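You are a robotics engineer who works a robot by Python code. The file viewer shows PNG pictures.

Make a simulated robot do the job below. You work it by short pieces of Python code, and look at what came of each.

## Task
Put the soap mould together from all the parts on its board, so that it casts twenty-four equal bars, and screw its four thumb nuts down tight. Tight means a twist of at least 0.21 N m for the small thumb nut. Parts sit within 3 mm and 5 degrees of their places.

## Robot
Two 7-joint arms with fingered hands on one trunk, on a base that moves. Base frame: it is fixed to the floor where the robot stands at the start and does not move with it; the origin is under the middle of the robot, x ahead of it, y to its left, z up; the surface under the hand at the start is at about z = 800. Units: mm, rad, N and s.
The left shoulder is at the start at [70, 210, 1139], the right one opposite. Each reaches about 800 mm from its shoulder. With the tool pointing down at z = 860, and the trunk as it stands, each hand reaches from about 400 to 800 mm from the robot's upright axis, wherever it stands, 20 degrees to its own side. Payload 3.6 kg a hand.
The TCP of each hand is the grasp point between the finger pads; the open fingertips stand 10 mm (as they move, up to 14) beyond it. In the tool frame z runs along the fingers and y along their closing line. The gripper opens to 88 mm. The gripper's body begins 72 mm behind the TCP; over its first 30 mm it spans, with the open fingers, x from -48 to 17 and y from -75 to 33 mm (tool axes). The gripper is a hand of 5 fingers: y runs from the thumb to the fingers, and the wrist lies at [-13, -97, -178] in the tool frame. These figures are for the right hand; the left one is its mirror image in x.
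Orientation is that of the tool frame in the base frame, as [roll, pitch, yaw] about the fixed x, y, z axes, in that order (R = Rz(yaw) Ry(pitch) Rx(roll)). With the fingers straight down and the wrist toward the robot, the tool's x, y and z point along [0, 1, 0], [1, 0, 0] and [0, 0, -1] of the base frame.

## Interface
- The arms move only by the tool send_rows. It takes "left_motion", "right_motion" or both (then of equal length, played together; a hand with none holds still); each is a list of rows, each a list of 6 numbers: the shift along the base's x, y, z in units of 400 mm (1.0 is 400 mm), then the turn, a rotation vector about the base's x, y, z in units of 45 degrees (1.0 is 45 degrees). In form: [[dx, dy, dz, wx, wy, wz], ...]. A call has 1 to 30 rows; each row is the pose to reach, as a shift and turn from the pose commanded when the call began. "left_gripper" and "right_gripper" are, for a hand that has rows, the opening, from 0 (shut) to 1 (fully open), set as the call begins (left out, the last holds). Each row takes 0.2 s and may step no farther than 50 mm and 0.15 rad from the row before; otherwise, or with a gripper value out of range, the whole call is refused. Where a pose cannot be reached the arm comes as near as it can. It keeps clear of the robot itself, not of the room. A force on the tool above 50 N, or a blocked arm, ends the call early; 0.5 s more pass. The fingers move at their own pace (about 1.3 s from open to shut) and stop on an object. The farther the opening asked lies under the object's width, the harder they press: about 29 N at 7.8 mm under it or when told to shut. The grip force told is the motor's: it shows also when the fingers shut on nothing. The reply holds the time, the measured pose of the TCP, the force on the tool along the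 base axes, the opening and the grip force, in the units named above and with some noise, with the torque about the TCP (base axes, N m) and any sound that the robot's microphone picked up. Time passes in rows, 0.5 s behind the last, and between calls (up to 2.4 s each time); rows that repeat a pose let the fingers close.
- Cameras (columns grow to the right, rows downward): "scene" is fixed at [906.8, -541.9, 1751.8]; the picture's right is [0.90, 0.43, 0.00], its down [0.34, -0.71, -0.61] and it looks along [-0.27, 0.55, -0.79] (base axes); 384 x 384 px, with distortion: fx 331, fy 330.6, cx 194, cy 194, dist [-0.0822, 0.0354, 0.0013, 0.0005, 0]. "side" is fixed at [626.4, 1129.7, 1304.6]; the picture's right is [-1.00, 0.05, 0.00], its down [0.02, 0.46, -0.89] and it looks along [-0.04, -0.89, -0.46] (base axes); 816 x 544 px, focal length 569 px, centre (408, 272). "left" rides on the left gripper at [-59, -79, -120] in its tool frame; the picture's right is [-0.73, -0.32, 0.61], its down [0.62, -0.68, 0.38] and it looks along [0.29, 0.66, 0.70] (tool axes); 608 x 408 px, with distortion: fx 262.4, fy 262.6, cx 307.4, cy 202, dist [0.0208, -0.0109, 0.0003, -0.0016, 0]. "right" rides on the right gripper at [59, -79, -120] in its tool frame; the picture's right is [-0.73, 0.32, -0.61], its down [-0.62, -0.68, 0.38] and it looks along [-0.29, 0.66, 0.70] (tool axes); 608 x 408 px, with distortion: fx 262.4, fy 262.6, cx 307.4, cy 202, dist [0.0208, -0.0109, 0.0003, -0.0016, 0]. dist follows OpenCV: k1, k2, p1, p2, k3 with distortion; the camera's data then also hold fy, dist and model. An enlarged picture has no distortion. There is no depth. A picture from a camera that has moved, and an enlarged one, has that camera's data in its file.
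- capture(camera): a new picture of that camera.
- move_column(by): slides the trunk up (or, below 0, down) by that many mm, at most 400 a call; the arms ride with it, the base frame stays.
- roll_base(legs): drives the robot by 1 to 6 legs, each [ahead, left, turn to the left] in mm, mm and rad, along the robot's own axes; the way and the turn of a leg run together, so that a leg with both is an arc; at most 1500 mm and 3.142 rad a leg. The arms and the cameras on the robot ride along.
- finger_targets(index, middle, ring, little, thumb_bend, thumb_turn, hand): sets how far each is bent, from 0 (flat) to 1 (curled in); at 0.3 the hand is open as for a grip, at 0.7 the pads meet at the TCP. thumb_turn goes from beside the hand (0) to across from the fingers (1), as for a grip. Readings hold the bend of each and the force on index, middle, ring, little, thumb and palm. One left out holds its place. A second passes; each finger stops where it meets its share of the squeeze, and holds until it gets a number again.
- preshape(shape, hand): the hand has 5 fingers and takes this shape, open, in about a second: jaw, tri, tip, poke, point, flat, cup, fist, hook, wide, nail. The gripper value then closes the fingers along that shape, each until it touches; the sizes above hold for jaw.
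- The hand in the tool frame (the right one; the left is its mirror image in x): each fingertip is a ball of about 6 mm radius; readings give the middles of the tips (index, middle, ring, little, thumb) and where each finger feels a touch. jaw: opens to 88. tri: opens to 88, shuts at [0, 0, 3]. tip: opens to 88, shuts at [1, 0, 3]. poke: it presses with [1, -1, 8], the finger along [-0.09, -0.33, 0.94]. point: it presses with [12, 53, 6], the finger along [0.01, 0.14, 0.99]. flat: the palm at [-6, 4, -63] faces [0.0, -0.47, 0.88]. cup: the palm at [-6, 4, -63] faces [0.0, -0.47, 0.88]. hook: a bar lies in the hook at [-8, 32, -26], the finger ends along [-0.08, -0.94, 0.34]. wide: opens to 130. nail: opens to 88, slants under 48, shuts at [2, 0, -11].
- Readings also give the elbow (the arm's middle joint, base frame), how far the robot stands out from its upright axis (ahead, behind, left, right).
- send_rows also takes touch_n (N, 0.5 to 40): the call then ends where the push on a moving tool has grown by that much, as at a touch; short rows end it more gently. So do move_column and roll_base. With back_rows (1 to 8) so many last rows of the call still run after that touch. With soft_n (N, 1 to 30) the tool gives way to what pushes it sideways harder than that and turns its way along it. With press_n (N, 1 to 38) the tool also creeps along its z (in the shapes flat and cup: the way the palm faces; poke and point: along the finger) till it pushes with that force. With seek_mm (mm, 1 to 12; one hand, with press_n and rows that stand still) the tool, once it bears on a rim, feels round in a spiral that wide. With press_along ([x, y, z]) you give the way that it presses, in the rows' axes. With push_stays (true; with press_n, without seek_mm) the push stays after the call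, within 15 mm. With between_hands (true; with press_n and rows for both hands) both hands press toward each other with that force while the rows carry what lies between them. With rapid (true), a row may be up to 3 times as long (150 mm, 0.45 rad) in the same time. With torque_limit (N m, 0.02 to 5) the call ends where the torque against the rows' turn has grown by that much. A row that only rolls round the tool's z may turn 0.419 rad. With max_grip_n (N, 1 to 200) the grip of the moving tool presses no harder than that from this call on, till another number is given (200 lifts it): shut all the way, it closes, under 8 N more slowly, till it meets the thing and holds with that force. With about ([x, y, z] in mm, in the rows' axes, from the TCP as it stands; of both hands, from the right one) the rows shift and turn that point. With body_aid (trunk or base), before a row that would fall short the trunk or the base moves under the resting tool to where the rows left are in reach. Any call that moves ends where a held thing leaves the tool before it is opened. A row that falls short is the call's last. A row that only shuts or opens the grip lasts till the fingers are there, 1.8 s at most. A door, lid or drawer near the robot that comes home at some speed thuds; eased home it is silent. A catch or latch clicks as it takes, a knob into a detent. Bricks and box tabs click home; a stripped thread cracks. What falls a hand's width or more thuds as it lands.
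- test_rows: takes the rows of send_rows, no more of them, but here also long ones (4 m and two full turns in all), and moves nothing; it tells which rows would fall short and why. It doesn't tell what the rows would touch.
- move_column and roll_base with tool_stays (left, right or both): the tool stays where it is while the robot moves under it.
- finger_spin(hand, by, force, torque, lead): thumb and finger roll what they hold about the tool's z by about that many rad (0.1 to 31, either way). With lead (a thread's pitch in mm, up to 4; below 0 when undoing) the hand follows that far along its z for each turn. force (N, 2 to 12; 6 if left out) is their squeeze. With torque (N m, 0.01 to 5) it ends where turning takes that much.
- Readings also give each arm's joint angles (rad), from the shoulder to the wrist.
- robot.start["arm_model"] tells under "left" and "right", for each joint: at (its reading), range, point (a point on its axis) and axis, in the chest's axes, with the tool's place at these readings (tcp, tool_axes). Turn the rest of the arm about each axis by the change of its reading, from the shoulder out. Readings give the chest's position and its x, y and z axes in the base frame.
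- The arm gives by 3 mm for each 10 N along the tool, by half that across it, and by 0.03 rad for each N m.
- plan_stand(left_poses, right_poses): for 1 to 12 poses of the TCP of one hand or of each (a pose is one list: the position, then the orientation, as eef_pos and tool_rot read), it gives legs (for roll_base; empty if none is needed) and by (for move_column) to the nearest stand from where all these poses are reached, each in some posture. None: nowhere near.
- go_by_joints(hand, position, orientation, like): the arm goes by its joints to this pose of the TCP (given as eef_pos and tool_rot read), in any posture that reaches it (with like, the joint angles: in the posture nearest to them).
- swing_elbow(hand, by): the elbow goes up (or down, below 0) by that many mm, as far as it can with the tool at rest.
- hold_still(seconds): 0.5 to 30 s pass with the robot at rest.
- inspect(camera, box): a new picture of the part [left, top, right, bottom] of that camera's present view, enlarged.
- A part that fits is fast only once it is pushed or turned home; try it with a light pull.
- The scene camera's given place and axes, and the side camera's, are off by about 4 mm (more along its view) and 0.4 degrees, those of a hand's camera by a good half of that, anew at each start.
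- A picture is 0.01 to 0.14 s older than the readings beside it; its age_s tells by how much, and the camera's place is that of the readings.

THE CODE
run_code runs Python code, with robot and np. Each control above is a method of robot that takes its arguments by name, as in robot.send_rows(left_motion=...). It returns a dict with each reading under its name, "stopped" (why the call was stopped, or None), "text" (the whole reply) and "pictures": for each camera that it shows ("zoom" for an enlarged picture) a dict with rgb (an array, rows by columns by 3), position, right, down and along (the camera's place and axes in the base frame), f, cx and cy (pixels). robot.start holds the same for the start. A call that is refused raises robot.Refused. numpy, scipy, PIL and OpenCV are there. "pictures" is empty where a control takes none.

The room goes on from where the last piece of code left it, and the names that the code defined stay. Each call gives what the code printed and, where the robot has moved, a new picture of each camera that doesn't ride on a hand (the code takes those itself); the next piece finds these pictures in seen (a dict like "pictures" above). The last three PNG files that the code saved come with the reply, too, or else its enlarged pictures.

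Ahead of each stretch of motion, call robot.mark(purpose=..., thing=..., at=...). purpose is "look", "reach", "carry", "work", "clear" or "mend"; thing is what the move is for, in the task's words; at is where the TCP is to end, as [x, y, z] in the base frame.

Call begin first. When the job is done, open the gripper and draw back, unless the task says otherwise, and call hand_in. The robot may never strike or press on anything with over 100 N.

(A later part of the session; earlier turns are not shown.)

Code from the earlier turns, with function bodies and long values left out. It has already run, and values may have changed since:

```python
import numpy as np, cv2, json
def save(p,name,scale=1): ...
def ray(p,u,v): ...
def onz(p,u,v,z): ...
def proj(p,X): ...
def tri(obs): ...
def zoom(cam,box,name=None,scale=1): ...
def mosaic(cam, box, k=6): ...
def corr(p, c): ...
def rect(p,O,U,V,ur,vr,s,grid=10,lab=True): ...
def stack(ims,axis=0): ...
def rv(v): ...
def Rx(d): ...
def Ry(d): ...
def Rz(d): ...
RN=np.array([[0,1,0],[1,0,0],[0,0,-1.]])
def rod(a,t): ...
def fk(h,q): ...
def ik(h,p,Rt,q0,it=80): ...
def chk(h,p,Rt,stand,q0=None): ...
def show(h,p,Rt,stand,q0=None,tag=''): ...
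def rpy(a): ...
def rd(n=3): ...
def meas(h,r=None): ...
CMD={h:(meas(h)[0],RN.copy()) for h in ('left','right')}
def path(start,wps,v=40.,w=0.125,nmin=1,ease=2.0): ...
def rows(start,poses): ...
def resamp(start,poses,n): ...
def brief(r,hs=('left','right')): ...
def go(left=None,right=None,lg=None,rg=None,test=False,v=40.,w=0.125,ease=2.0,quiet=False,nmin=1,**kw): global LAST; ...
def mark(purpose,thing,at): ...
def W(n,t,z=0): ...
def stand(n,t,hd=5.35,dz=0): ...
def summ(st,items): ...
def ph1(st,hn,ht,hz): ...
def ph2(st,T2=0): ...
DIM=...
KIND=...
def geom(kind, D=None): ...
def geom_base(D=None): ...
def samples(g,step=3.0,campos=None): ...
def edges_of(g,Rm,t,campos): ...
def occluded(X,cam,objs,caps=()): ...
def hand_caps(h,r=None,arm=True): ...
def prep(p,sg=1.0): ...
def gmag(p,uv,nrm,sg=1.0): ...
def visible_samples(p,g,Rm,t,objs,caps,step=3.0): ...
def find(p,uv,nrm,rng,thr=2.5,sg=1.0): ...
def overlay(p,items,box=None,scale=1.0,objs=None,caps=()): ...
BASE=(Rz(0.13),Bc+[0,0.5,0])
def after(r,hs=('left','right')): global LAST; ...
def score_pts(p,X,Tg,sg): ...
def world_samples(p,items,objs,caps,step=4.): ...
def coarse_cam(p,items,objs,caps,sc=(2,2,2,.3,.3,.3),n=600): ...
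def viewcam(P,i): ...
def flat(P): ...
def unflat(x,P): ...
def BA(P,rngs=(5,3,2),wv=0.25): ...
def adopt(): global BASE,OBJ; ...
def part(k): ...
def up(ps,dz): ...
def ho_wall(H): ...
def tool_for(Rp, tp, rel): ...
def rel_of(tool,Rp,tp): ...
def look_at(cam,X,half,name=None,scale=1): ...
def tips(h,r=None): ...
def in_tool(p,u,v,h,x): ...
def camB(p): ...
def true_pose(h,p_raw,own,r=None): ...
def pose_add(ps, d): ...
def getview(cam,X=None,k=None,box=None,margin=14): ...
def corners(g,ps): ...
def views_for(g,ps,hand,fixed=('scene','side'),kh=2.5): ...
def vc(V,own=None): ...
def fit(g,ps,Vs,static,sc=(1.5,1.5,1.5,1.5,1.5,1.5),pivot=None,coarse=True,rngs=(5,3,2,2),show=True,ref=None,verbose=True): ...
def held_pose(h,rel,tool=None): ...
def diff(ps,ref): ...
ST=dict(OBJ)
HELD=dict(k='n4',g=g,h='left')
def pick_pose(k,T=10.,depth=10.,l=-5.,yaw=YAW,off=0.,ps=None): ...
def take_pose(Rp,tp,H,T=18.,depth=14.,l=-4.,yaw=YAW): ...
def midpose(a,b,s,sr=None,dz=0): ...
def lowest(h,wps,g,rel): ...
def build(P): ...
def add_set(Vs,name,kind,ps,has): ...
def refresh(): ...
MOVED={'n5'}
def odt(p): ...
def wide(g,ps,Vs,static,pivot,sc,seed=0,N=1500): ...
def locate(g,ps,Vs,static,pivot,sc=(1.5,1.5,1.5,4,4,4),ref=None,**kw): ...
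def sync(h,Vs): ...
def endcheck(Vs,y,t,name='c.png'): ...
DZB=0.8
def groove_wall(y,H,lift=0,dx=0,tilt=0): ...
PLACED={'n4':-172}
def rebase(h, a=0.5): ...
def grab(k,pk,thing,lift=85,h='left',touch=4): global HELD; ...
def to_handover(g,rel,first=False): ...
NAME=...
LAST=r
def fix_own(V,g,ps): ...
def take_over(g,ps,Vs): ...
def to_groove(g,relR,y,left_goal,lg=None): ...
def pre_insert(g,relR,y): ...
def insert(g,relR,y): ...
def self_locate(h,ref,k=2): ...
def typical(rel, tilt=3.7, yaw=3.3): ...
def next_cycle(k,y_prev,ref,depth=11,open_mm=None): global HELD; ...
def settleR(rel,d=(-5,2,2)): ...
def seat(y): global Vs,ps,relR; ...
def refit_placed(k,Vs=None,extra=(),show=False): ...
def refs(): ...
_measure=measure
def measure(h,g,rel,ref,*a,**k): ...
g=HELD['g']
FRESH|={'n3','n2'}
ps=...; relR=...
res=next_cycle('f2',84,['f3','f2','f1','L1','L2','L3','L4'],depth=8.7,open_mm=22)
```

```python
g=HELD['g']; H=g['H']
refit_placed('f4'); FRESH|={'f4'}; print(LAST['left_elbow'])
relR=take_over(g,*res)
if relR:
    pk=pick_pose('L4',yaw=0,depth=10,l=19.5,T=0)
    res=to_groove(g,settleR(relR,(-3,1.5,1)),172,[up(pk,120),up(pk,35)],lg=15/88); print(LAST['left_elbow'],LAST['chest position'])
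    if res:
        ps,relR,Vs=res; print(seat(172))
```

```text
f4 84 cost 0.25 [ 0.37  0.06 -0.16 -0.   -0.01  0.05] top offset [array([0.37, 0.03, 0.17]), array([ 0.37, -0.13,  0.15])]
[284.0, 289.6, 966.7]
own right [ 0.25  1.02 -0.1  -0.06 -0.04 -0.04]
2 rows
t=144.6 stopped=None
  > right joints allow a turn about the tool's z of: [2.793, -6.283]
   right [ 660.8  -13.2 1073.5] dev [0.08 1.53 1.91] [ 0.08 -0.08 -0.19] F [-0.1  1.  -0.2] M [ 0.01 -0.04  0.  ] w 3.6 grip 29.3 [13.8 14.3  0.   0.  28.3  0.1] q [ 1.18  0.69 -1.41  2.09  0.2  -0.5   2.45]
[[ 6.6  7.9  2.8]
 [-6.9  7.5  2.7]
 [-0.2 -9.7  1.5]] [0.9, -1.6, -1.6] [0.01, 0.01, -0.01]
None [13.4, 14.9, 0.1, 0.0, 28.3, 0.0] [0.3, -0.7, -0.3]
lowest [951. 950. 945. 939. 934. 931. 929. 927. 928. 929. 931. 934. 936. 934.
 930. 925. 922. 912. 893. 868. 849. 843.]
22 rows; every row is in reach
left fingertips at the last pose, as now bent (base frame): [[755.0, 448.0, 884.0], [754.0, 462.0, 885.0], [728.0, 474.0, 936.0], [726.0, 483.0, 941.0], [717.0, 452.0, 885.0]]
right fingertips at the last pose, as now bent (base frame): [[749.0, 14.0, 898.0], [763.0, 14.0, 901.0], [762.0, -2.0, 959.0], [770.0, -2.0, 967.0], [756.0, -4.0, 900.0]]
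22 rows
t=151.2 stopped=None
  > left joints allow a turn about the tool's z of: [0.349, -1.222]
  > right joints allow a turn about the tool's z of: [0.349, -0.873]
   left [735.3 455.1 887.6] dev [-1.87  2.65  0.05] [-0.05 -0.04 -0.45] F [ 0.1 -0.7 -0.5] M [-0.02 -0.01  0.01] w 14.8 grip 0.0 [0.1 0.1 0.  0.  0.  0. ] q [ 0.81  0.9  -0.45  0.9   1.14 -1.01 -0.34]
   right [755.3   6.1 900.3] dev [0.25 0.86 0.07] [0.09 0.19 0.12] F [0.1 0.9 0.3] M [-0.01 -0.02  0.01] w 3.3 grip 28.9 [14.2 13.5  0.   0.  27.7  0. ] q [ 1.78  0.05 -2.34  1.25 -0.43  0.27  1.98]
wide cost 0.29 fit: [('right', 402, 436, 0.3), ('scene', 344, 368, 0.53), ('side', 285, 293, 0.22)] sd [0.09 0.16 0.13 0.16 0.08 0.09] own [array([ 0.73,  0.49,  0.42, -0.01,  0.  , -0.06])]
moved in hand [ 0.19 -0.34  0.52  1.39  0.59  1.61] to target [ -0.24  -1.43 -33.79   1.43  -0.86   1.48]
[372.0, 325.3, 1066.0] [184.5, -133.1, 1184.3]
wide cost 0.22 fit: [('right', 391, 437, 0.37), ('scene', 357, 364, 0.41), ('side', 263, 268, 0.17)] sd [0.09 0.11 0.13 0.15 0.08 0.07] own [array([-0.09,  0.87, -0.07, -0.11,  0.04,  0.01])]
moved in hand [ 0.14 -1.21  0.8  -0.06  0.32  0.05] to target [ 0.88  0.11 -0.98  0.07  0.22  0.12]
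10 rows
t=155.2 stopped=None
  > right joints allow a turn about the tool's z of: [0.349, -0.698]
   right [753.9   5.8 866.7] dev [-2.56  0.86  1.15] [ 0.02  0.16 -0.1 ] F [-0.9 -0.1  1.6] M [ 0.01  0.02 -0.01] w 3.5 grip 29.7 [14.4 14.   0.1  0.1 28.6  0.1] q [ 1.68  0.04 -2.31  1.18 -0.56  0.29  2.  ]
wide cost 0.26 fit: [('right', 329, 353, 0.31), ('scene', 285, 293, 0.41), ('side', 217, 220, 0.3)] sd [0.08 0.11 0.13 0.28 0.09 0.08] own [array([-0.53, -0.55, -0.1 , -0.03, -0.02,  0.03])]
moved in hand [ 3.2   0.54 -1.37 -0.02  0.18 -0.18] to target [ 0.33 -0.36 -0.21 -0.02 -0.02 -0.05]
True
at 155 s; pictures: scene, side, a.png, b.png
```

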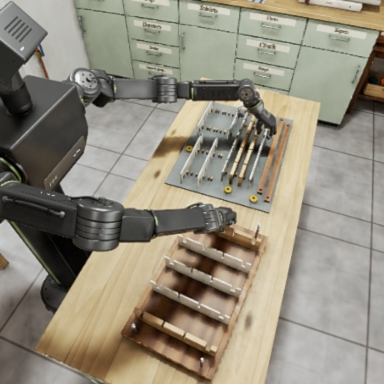

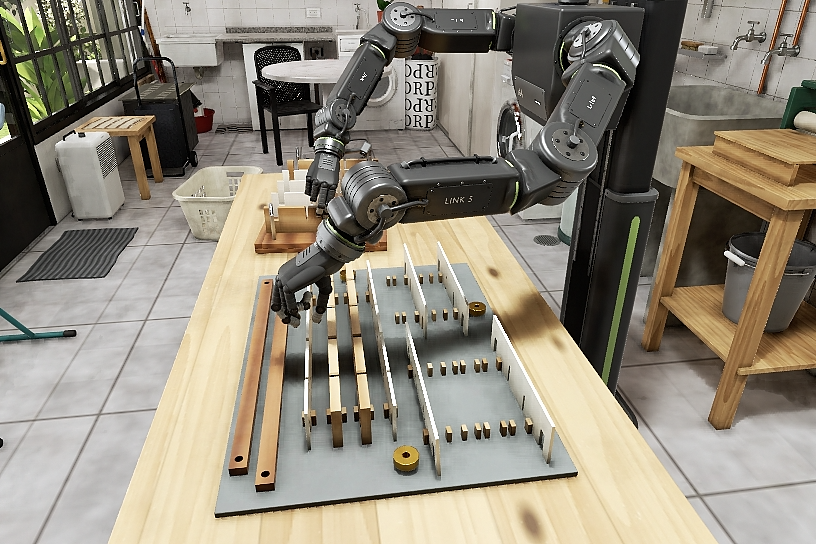

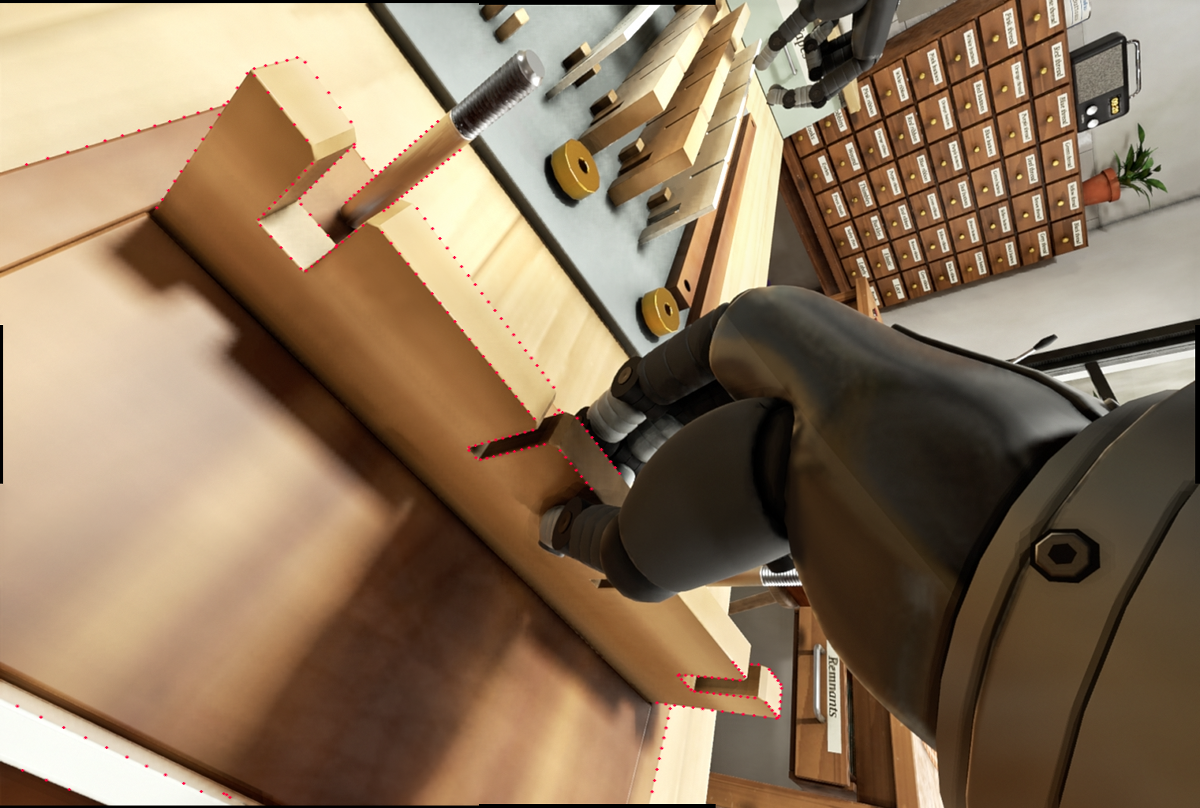

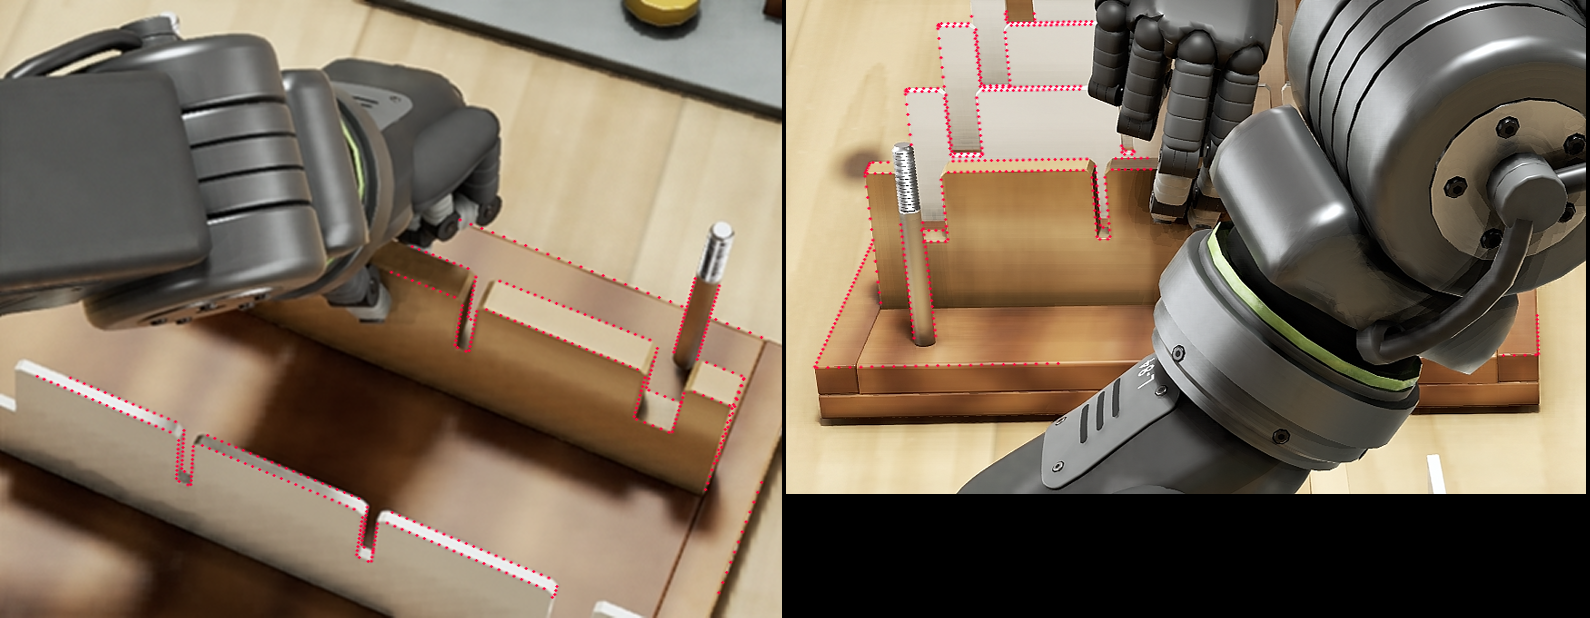

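```python
kk=HELD['k']; ST[kk]=(HELD['g'],)+ps; MOVED.add(kk); PLACED[kk]=172
self_locate('left',['L1','L2','L3','L4','b1','b2'])
c0=CMD['right']; park=(np.array([600,-470,990.]),Rz(60)@RN)
pk=pick_pose('L4',yaw=0,depth=10,l=19.5,T=0)
wr=[up(c0,75)+(25,),midpose(up(c0,75),park,0.5,0.5,20),park]
r=go(left=[pk],right=wr,test=True)
if 'every row' in r['text']:
    mark('clear','end wall',park[0]); go(right=[c0],rg=27/88,quiet=True)
    mark('reach','long divider',pk[0]); r=go(left=[pk],right=wr)
    if not r['stopped'] and np.abs(r['left_force']).max()<3:
        r=go(left=[CMD['left']],lg=0); print(np.array(r['left_fingertips'])[[0,1,4]])
        g,Rp,tp=ST.pop('L4'); rel=rel_of(CMD['left'],Rp,tp); HELD=dict(k='L4',g=g,rel=rel); H=g['H']
        mark('carry','long divider',up(pk,95)[0]); r=go(left=[up(pk,20)+(14,),up(pk,95)],ease=1.5)
        ps,rel,Vs=measure('left',g,rel,['L1','L2','L3','b1','b2'])
```

```text
own left [ 0.09 -0.59  1.64 -0.01 -0.05  0.06] cmd shift [-0.7   2.87 -0.72]
18 rows; every row is in reach
left fingertips at the last pose, as now bent (base frame): [[751.0, 445.0, 849.0], [750.0, 459.0, 851.0], [729.0, 471.0, 901.0], [727.0, 480.0, 906.0], [723.0, 449.0, 851.0]]
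right fingertips at the last pose, as now bent (base frame): [[599.0, -459.0, 986.0], [611.0, -466.0, 986.0], [618.0, -484.0, 1044.0], [626.0, -488.0, 1048.0], [596.0, -478.0, 987.0]]
18 rows
t=162.0 stopped=None
  > left joints allow a turn about the tool's z of: [0.349, -1.571]
  > right joints allow a turn about the tool's z of: [0.349, -0.873]
   left [738.9 450.5 853.6] dev [ 1.73 -1.95  1.05] [0.28 0.06 0.06] F [ 0.8  0.8 -0.8] M [-0.01 -0.02  0.01] w 14.8 grip 0.2 [0.  0.  0.  0.1 0.  0.1] q [ 0.81  0.84 -0.48  0.8   1.14 -0.92 -0.39]
   right [ 602.  -468.8  989. ] dev [ 2.   1.2 -1. ] [-0.19 -0.15  0.06] F [-1.3  0.  -0.7] M [-0.03  0.02  0.01] w 26.8 grip 0.1 [0.  0.  0.  0.1 0.1 0. ] q [ 2.14  1.75 -2.15  2.03 -1.24  1.1   2.4 ]
2 rows
t=163.7 stopped=None
  > left joints allow a turn about the tool's z of: [0.175, -1.571]
   left [739.1 450.4 853.3] dev [ 1.93 -2.05  0.75] [ 0.29 -0.    0.18] F [ 0.8 -0.1  0.6] M [ 0.01 -0.04 -0.02] w 0.0 grip 29.1 [15.1 13.6  0.1  0.1 27.6  0. ] q [ 0.8   0.84 -0.47  0.8   1.14 -0.92 -0.38]
[[-6.1  5.2  3.8]
 [ 7.2  4.6  1.5]
 [-0.4 -4.6  1.4]]
5 rows
t=165.3 stopped=None
  > left joints allow a turn about the tool's z of: [0.524, -1.047]
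   left [737.2 449.7 947.8] dev [ 0.03 -2.75  0.25] [0.28 0.06 0.18] F [-0.1 -0.4 -0.6] M [0. 0. 0.] w 0.0 grip 29.1 [14.3 12.6  0.1  0.  26.8  0.1] q [ 0.88  0.95 -0.46  0.99  1.1  -1.13 -0.25]
wide cost 0.24 fit: [('left', 548, 551, 0.3), ('scene', 633, 648, 0.21), ('side', 489, 550, 0.23)] sd [0.05 0.16 0.22 0.08 0.07 0.02] own [array([ 0.03, -0.93,  0.79,  0.02, -0.  , -0.02])]
moved in hand [ 2.9  -0.23 -0.01  6.15 -0.6  -1.09] to target
at 165 s; pictures: scene, side, c.png, a.png, b.png
```

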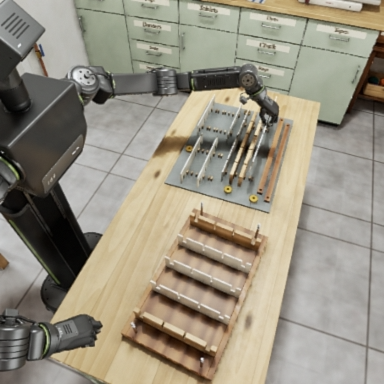

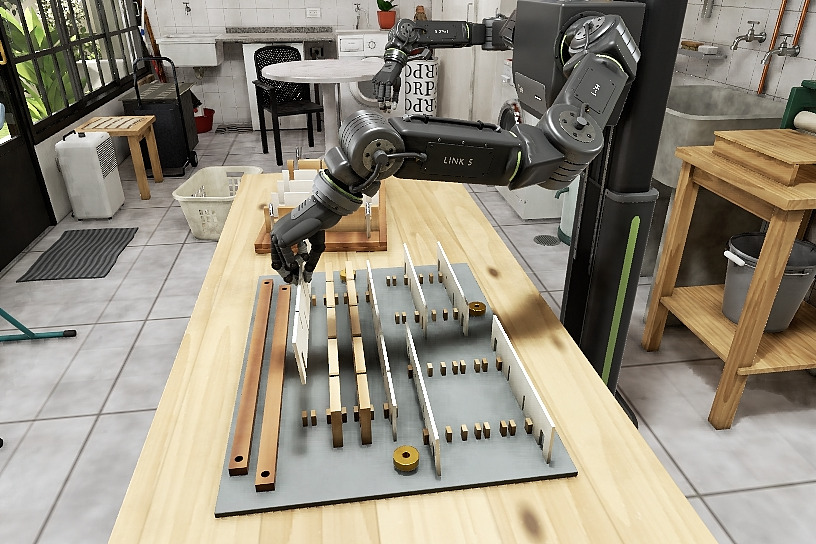

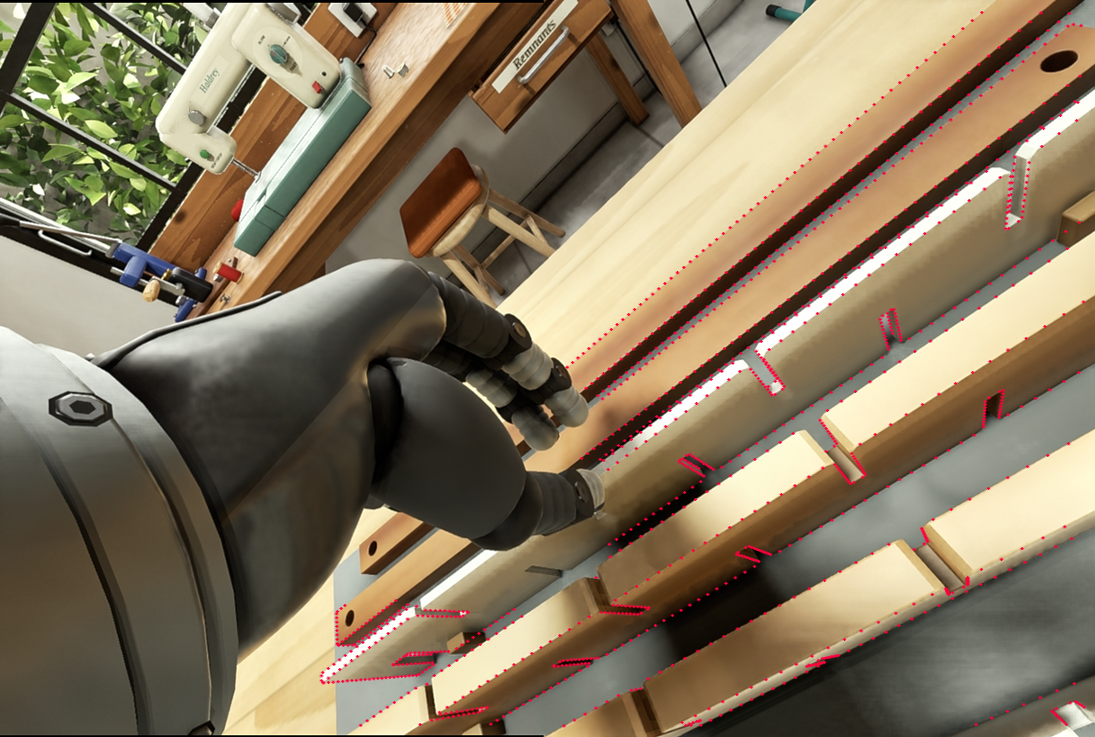

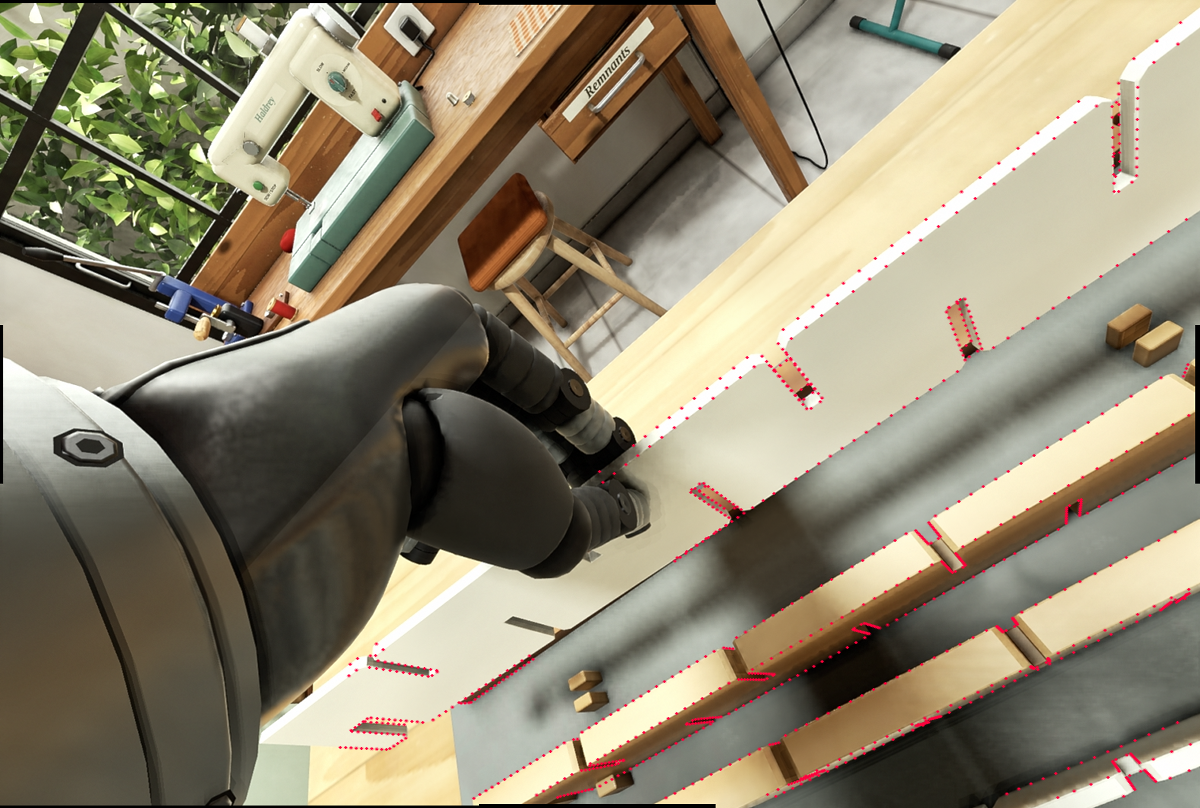

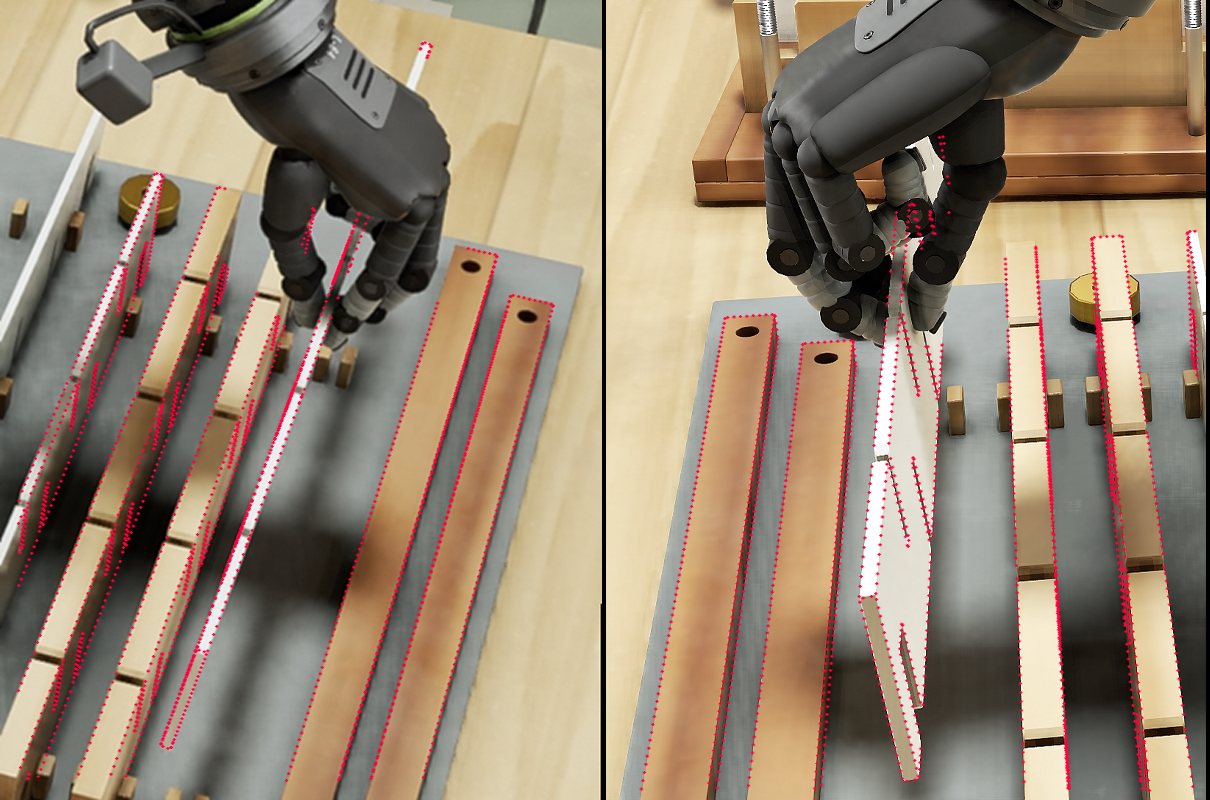

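```python
refit_placed('f2'); refit_placed('n4')
def long_wall(x,lift=0): return BASE[0]@Rz(90),BASE[1]+BASE[0]@[x+0.37,0,DIM['H']+DZB+lift]
def carry_long(x,pre=(),rel_=None):
    g=HELD['g']; rl=rel_ or rel; hv=tool_for(*long_wall(x,55.4+14),rl); c0=pre[-1][:2] if pre else CMD['left']
    wl=list(pre)+[midpose(c0,up(hv,45),0.25,0.4,28),up(hv,45),hv+(20,)]; print('lowest',lowest('left',wl,g,rl))
    r=go(left=wl,test=True)
    if 'every row' not in r['text']: return None
    mark('carry',NAME[HELD['k']],hv[0]); r=go(left=wl); print(r['left_elbow'],r['chest position'])
    if r['stopped']: return None
    return measure('left',g,rl,['base']+list(PLACED),long_wall(x))
res=carry_long(31)
```

```text
f2 172 cost 0.28 [ 0.31  0.21 -0.15 -0.14  0.01 -0.07] top offset [array([ 0.31, -0.17,  0.14]), array([0.31, 0.07, 0.16])]
n4 -172 cost 0.22 [0.44 0.18 0.04 0.01 0.01 0.06] top offset [array([ 0.43, -0.08, -0.06]), array([ 0.43, -0.29, -0.02])]
lowest [902. 909. 918. 928. 935. 938. 938. 938. 938. 938. 938. 938. 938. 938.
 938. 938. 930. 913. 898. 893.]
20 rows; every row is in reach
left fingertips at the last pose, as now bent (base frame): [[792.0, -156.0, 936.0], [792.0, -142.0, 937.0], [776.0, -128.0, 993.0], [775.0, -118.0, 997.0], [782.0, -149.0, 937.0]]
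20 rows
t=170.6 stopped=None
  > left joints allow a turn about the tool's z of: [1.92, -1.047]
   left [ 786.3 -149.6  939.6] dev [-2.35  0.58  1.12] [-0.03  0.09  0.05] F [ 0.   0.2 -1. ] M [ 0.03  0.01 -0.01] w 0.0 grip 29.0 [13.9 13.7  0.   0.  27.3  0. ] q [ 1.48  0.13 -1.69  1.41  0.75 -1.21  1.41]
[536.2, 118.4, 1153.9] [184.7, -136.7, 1184.5]
wide cost 0.29 fit: [('left', 435, 447, 0.36), ('scene', 572, 596, 0.27), ('side', 566, 616, 0.18)] sd [0.06 0.11 0.11 0.05 0.1  0.02] own [array([ 0.98, -0.89, -1.42,  0.06, -0.05,  0.04])]
moved in hand [ 0.36 -1.   -0.56  2.16  0.01 -5.23] to target [-0.72  1.87 70.78  2.19  0.   -5.22]
at 171 s; pictures: scene, side, a.png, b.png
```

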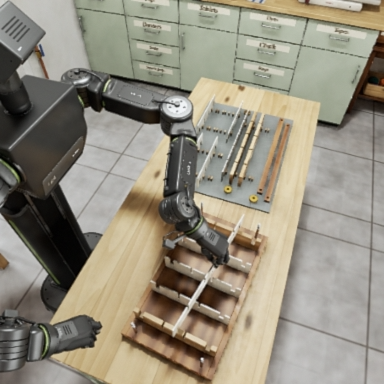

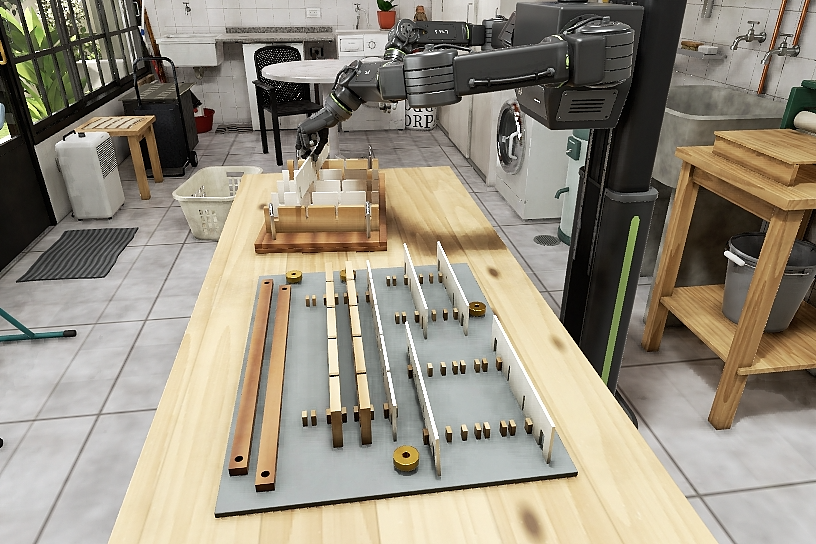

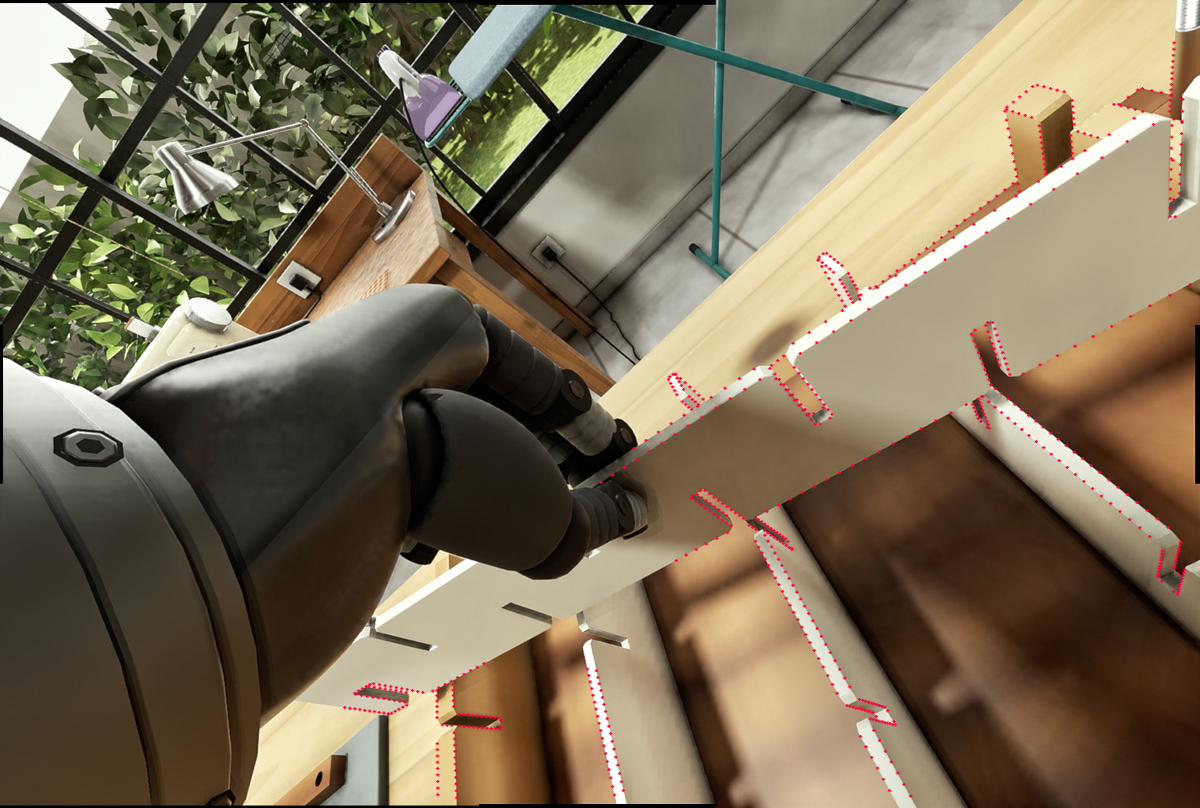

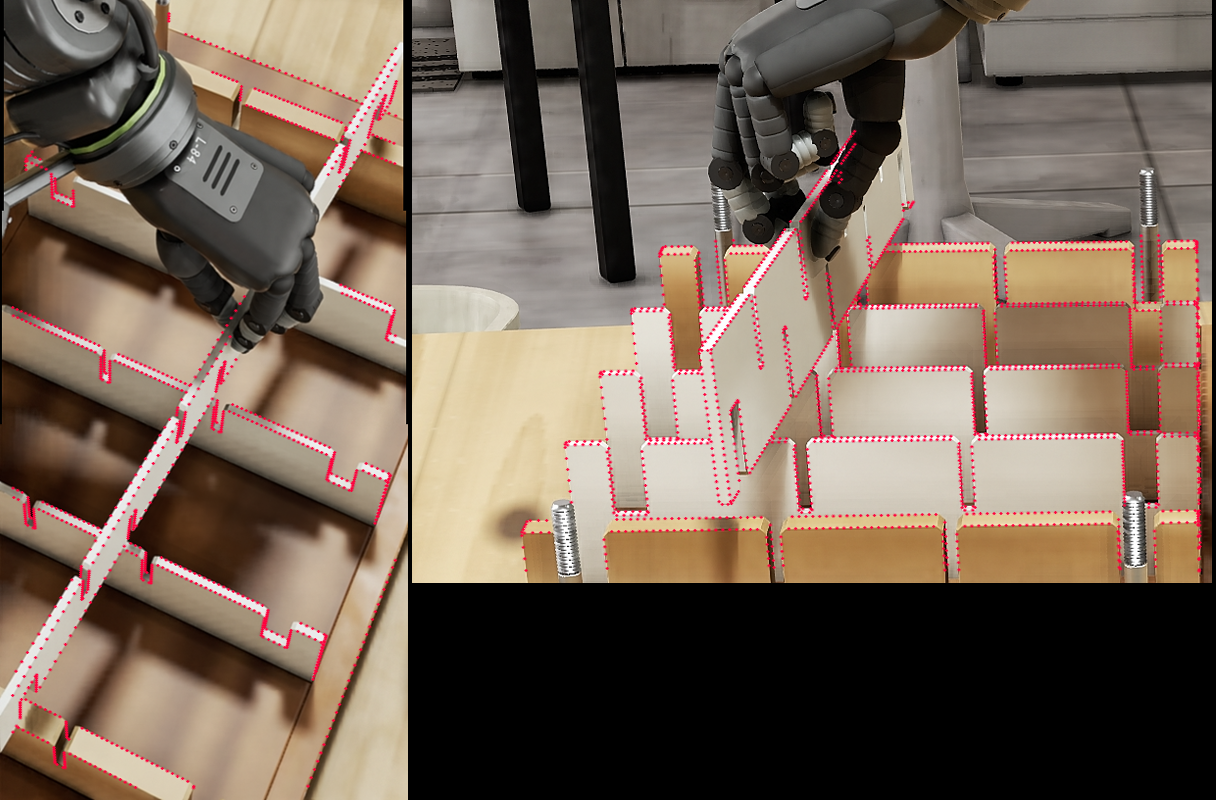

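```python
ps,rel,Vs=res
def pre_long(tw,lift=58.5):
    global ps,rel,Vs
    g=HELD['g']; w=tw(lift); tg=tool_for(*w,rel); mark('carry',NAME[HELD['k']],tg[0])
    r=go(left=[midpose(CMD['left'],tg,0.45,0.9),tg],v=8,w=0.04,ease=1.5,quiet=True); print(r['stopped'],r['left_force'])
    ps,rel,Vs=measure('left',g,rel,['base']+list(PLACED),w,sc=(1,1,1,2,1.,1.5)); return diff(ps,w)
d=pre_long(lambda l:long_wall(31,l))
```

```text
None [0.9, -0.6, 0.0]
wide cost 0.24 fit: [('left', 437, 450, 0.31), ('scene', 700, 719, 0.29), ('side', 558, 597, 0.21)] sd [0.05 0.11 0.15 0.07 0.1  0.02] own [array([ 0.31,  0.27, -1.61,  0.04,  0.03,  0.11])]
moved in hand [-0.99 -0.89 -0.39 -0.18 -0.18 -0.03] to target [ 0.99 -0.24 -0.79 -0.06 -0.37 -0.06]
at 172 s; pictures: scene, side, a.png, b.png
```

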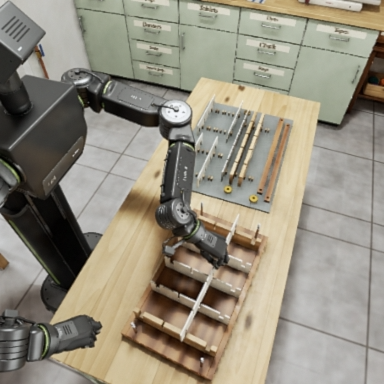

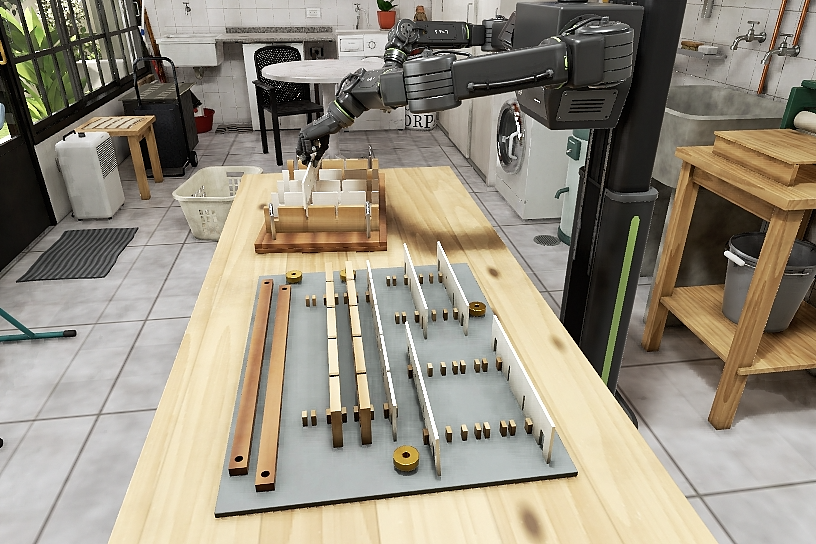

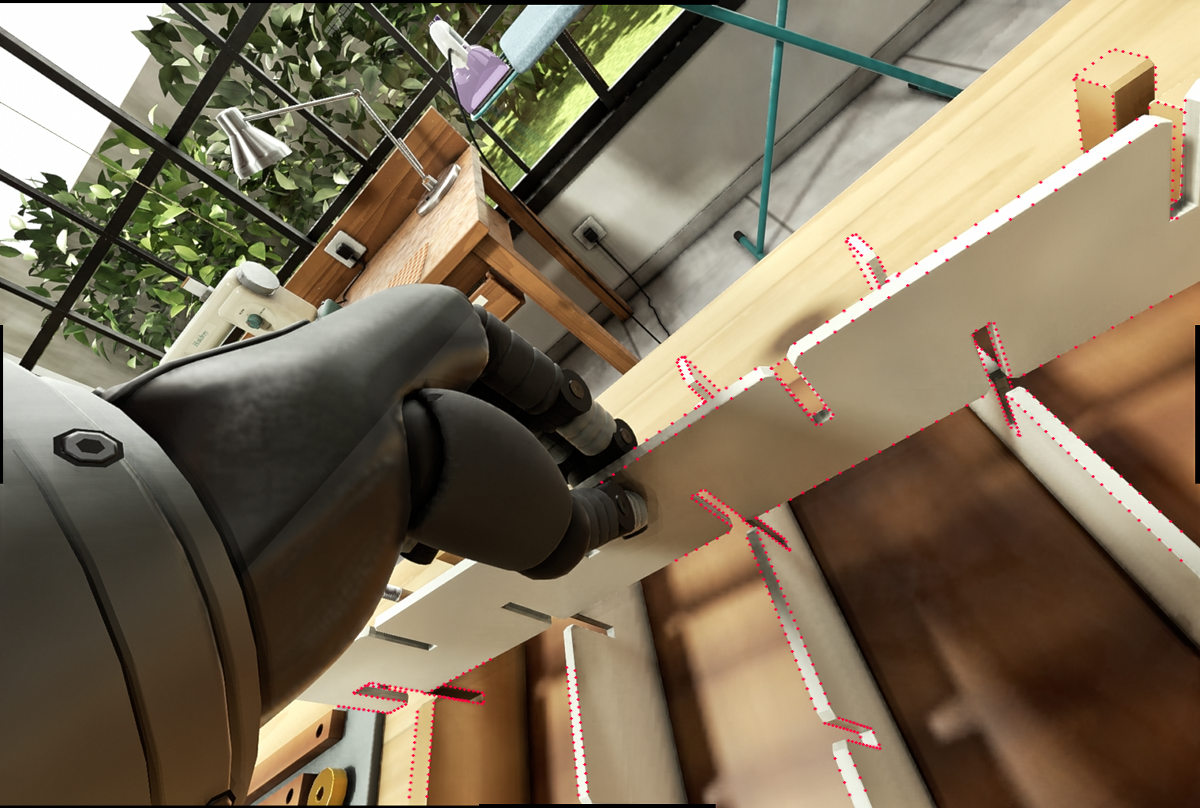

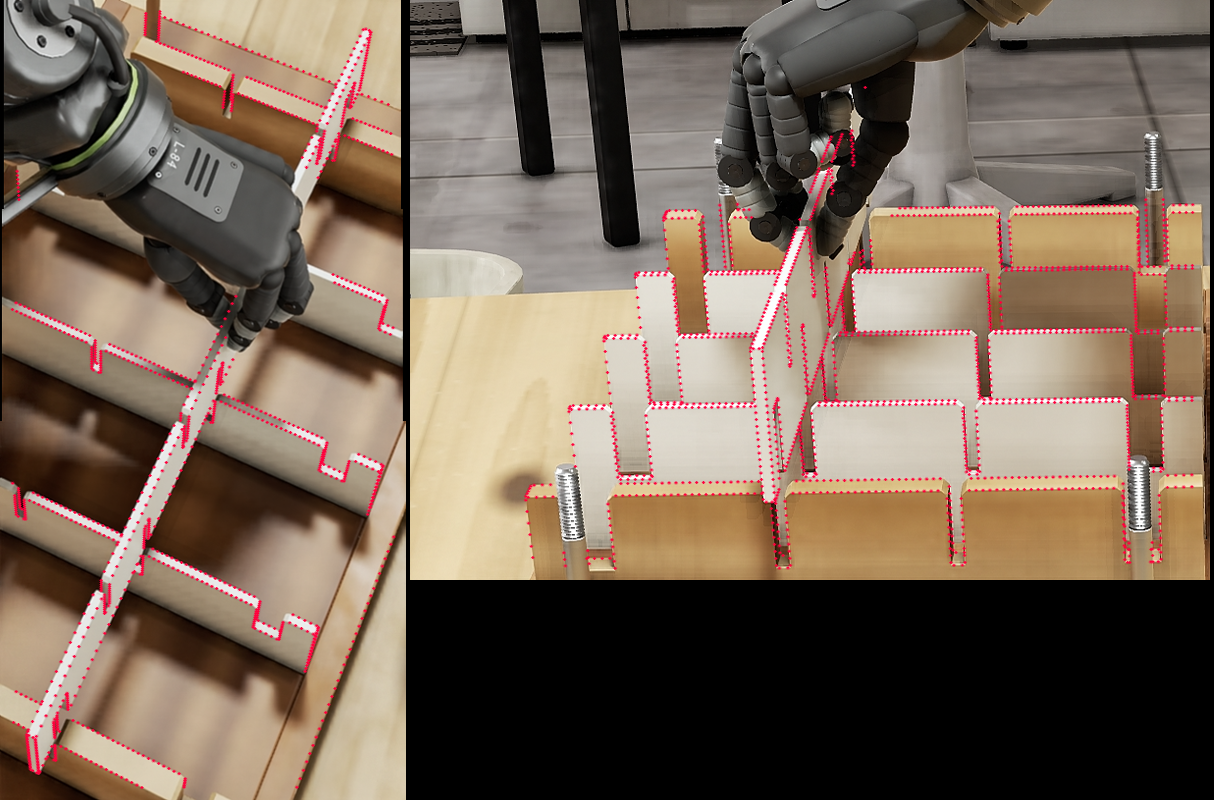

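```python
def lower(tw,start=56.,touch=7,end=-2.0):
    global ps,rel,Vs
    g=HELD['g']; T_=lambda l: tool_for(*tw(l),rel); mark('carry',NAME[HELD['k']],T_(0)[0])
    r=go(left=([T_(start)+(2.,)] if start else [])+[T_(end)+(4.5,)],ease=0,touch_n=touch)
    ps,rel,Vs=measure('left',g,rel,['base']+list(PLACED),tw(0),sc=(1,1,1,1.5,1.,1.)); return diff(ps,tw(0))
d=lower(lambda l:long_wall(31,l))
```

```text
14 rows
t=175.2 stopped=None
  > left joints allow a turn about the tool's z of: [0.873, -0.873]
   left [ 787.5 -149.8  870.3] dev [ 1.88 -0.12  2.35] [-0.05 -0.42 -0.02] F [0.3 0.6 3.7] M [ 0.01 -0.02  0.  ] w 0.0 grip 29.1 [14.1 14.3  0.   0.  27.7  0. ] q [ 1.36  0.07 -1.77  1.31  0.58 -1.18  1.59]
wide cost 0.25 fit: [('left', 285, 301, 0.25), ('scene', 579, 590, 0.19), ('side', 311, 328, 0.22)] sd [0.06 0.09 0.16 0.08 0.13 0.02] own [array([-0.07, -1.52, -1.27, -0.01,  0.01,  0.08])]
moved in hand [ 0.8   2.13 -1.72  0.25 -0.03  0.12] to target [-0.55  0.21  0.18 -0.13 -0.03  0.06]
at 175 s; pictures: scene, side, a.png, b.png
```

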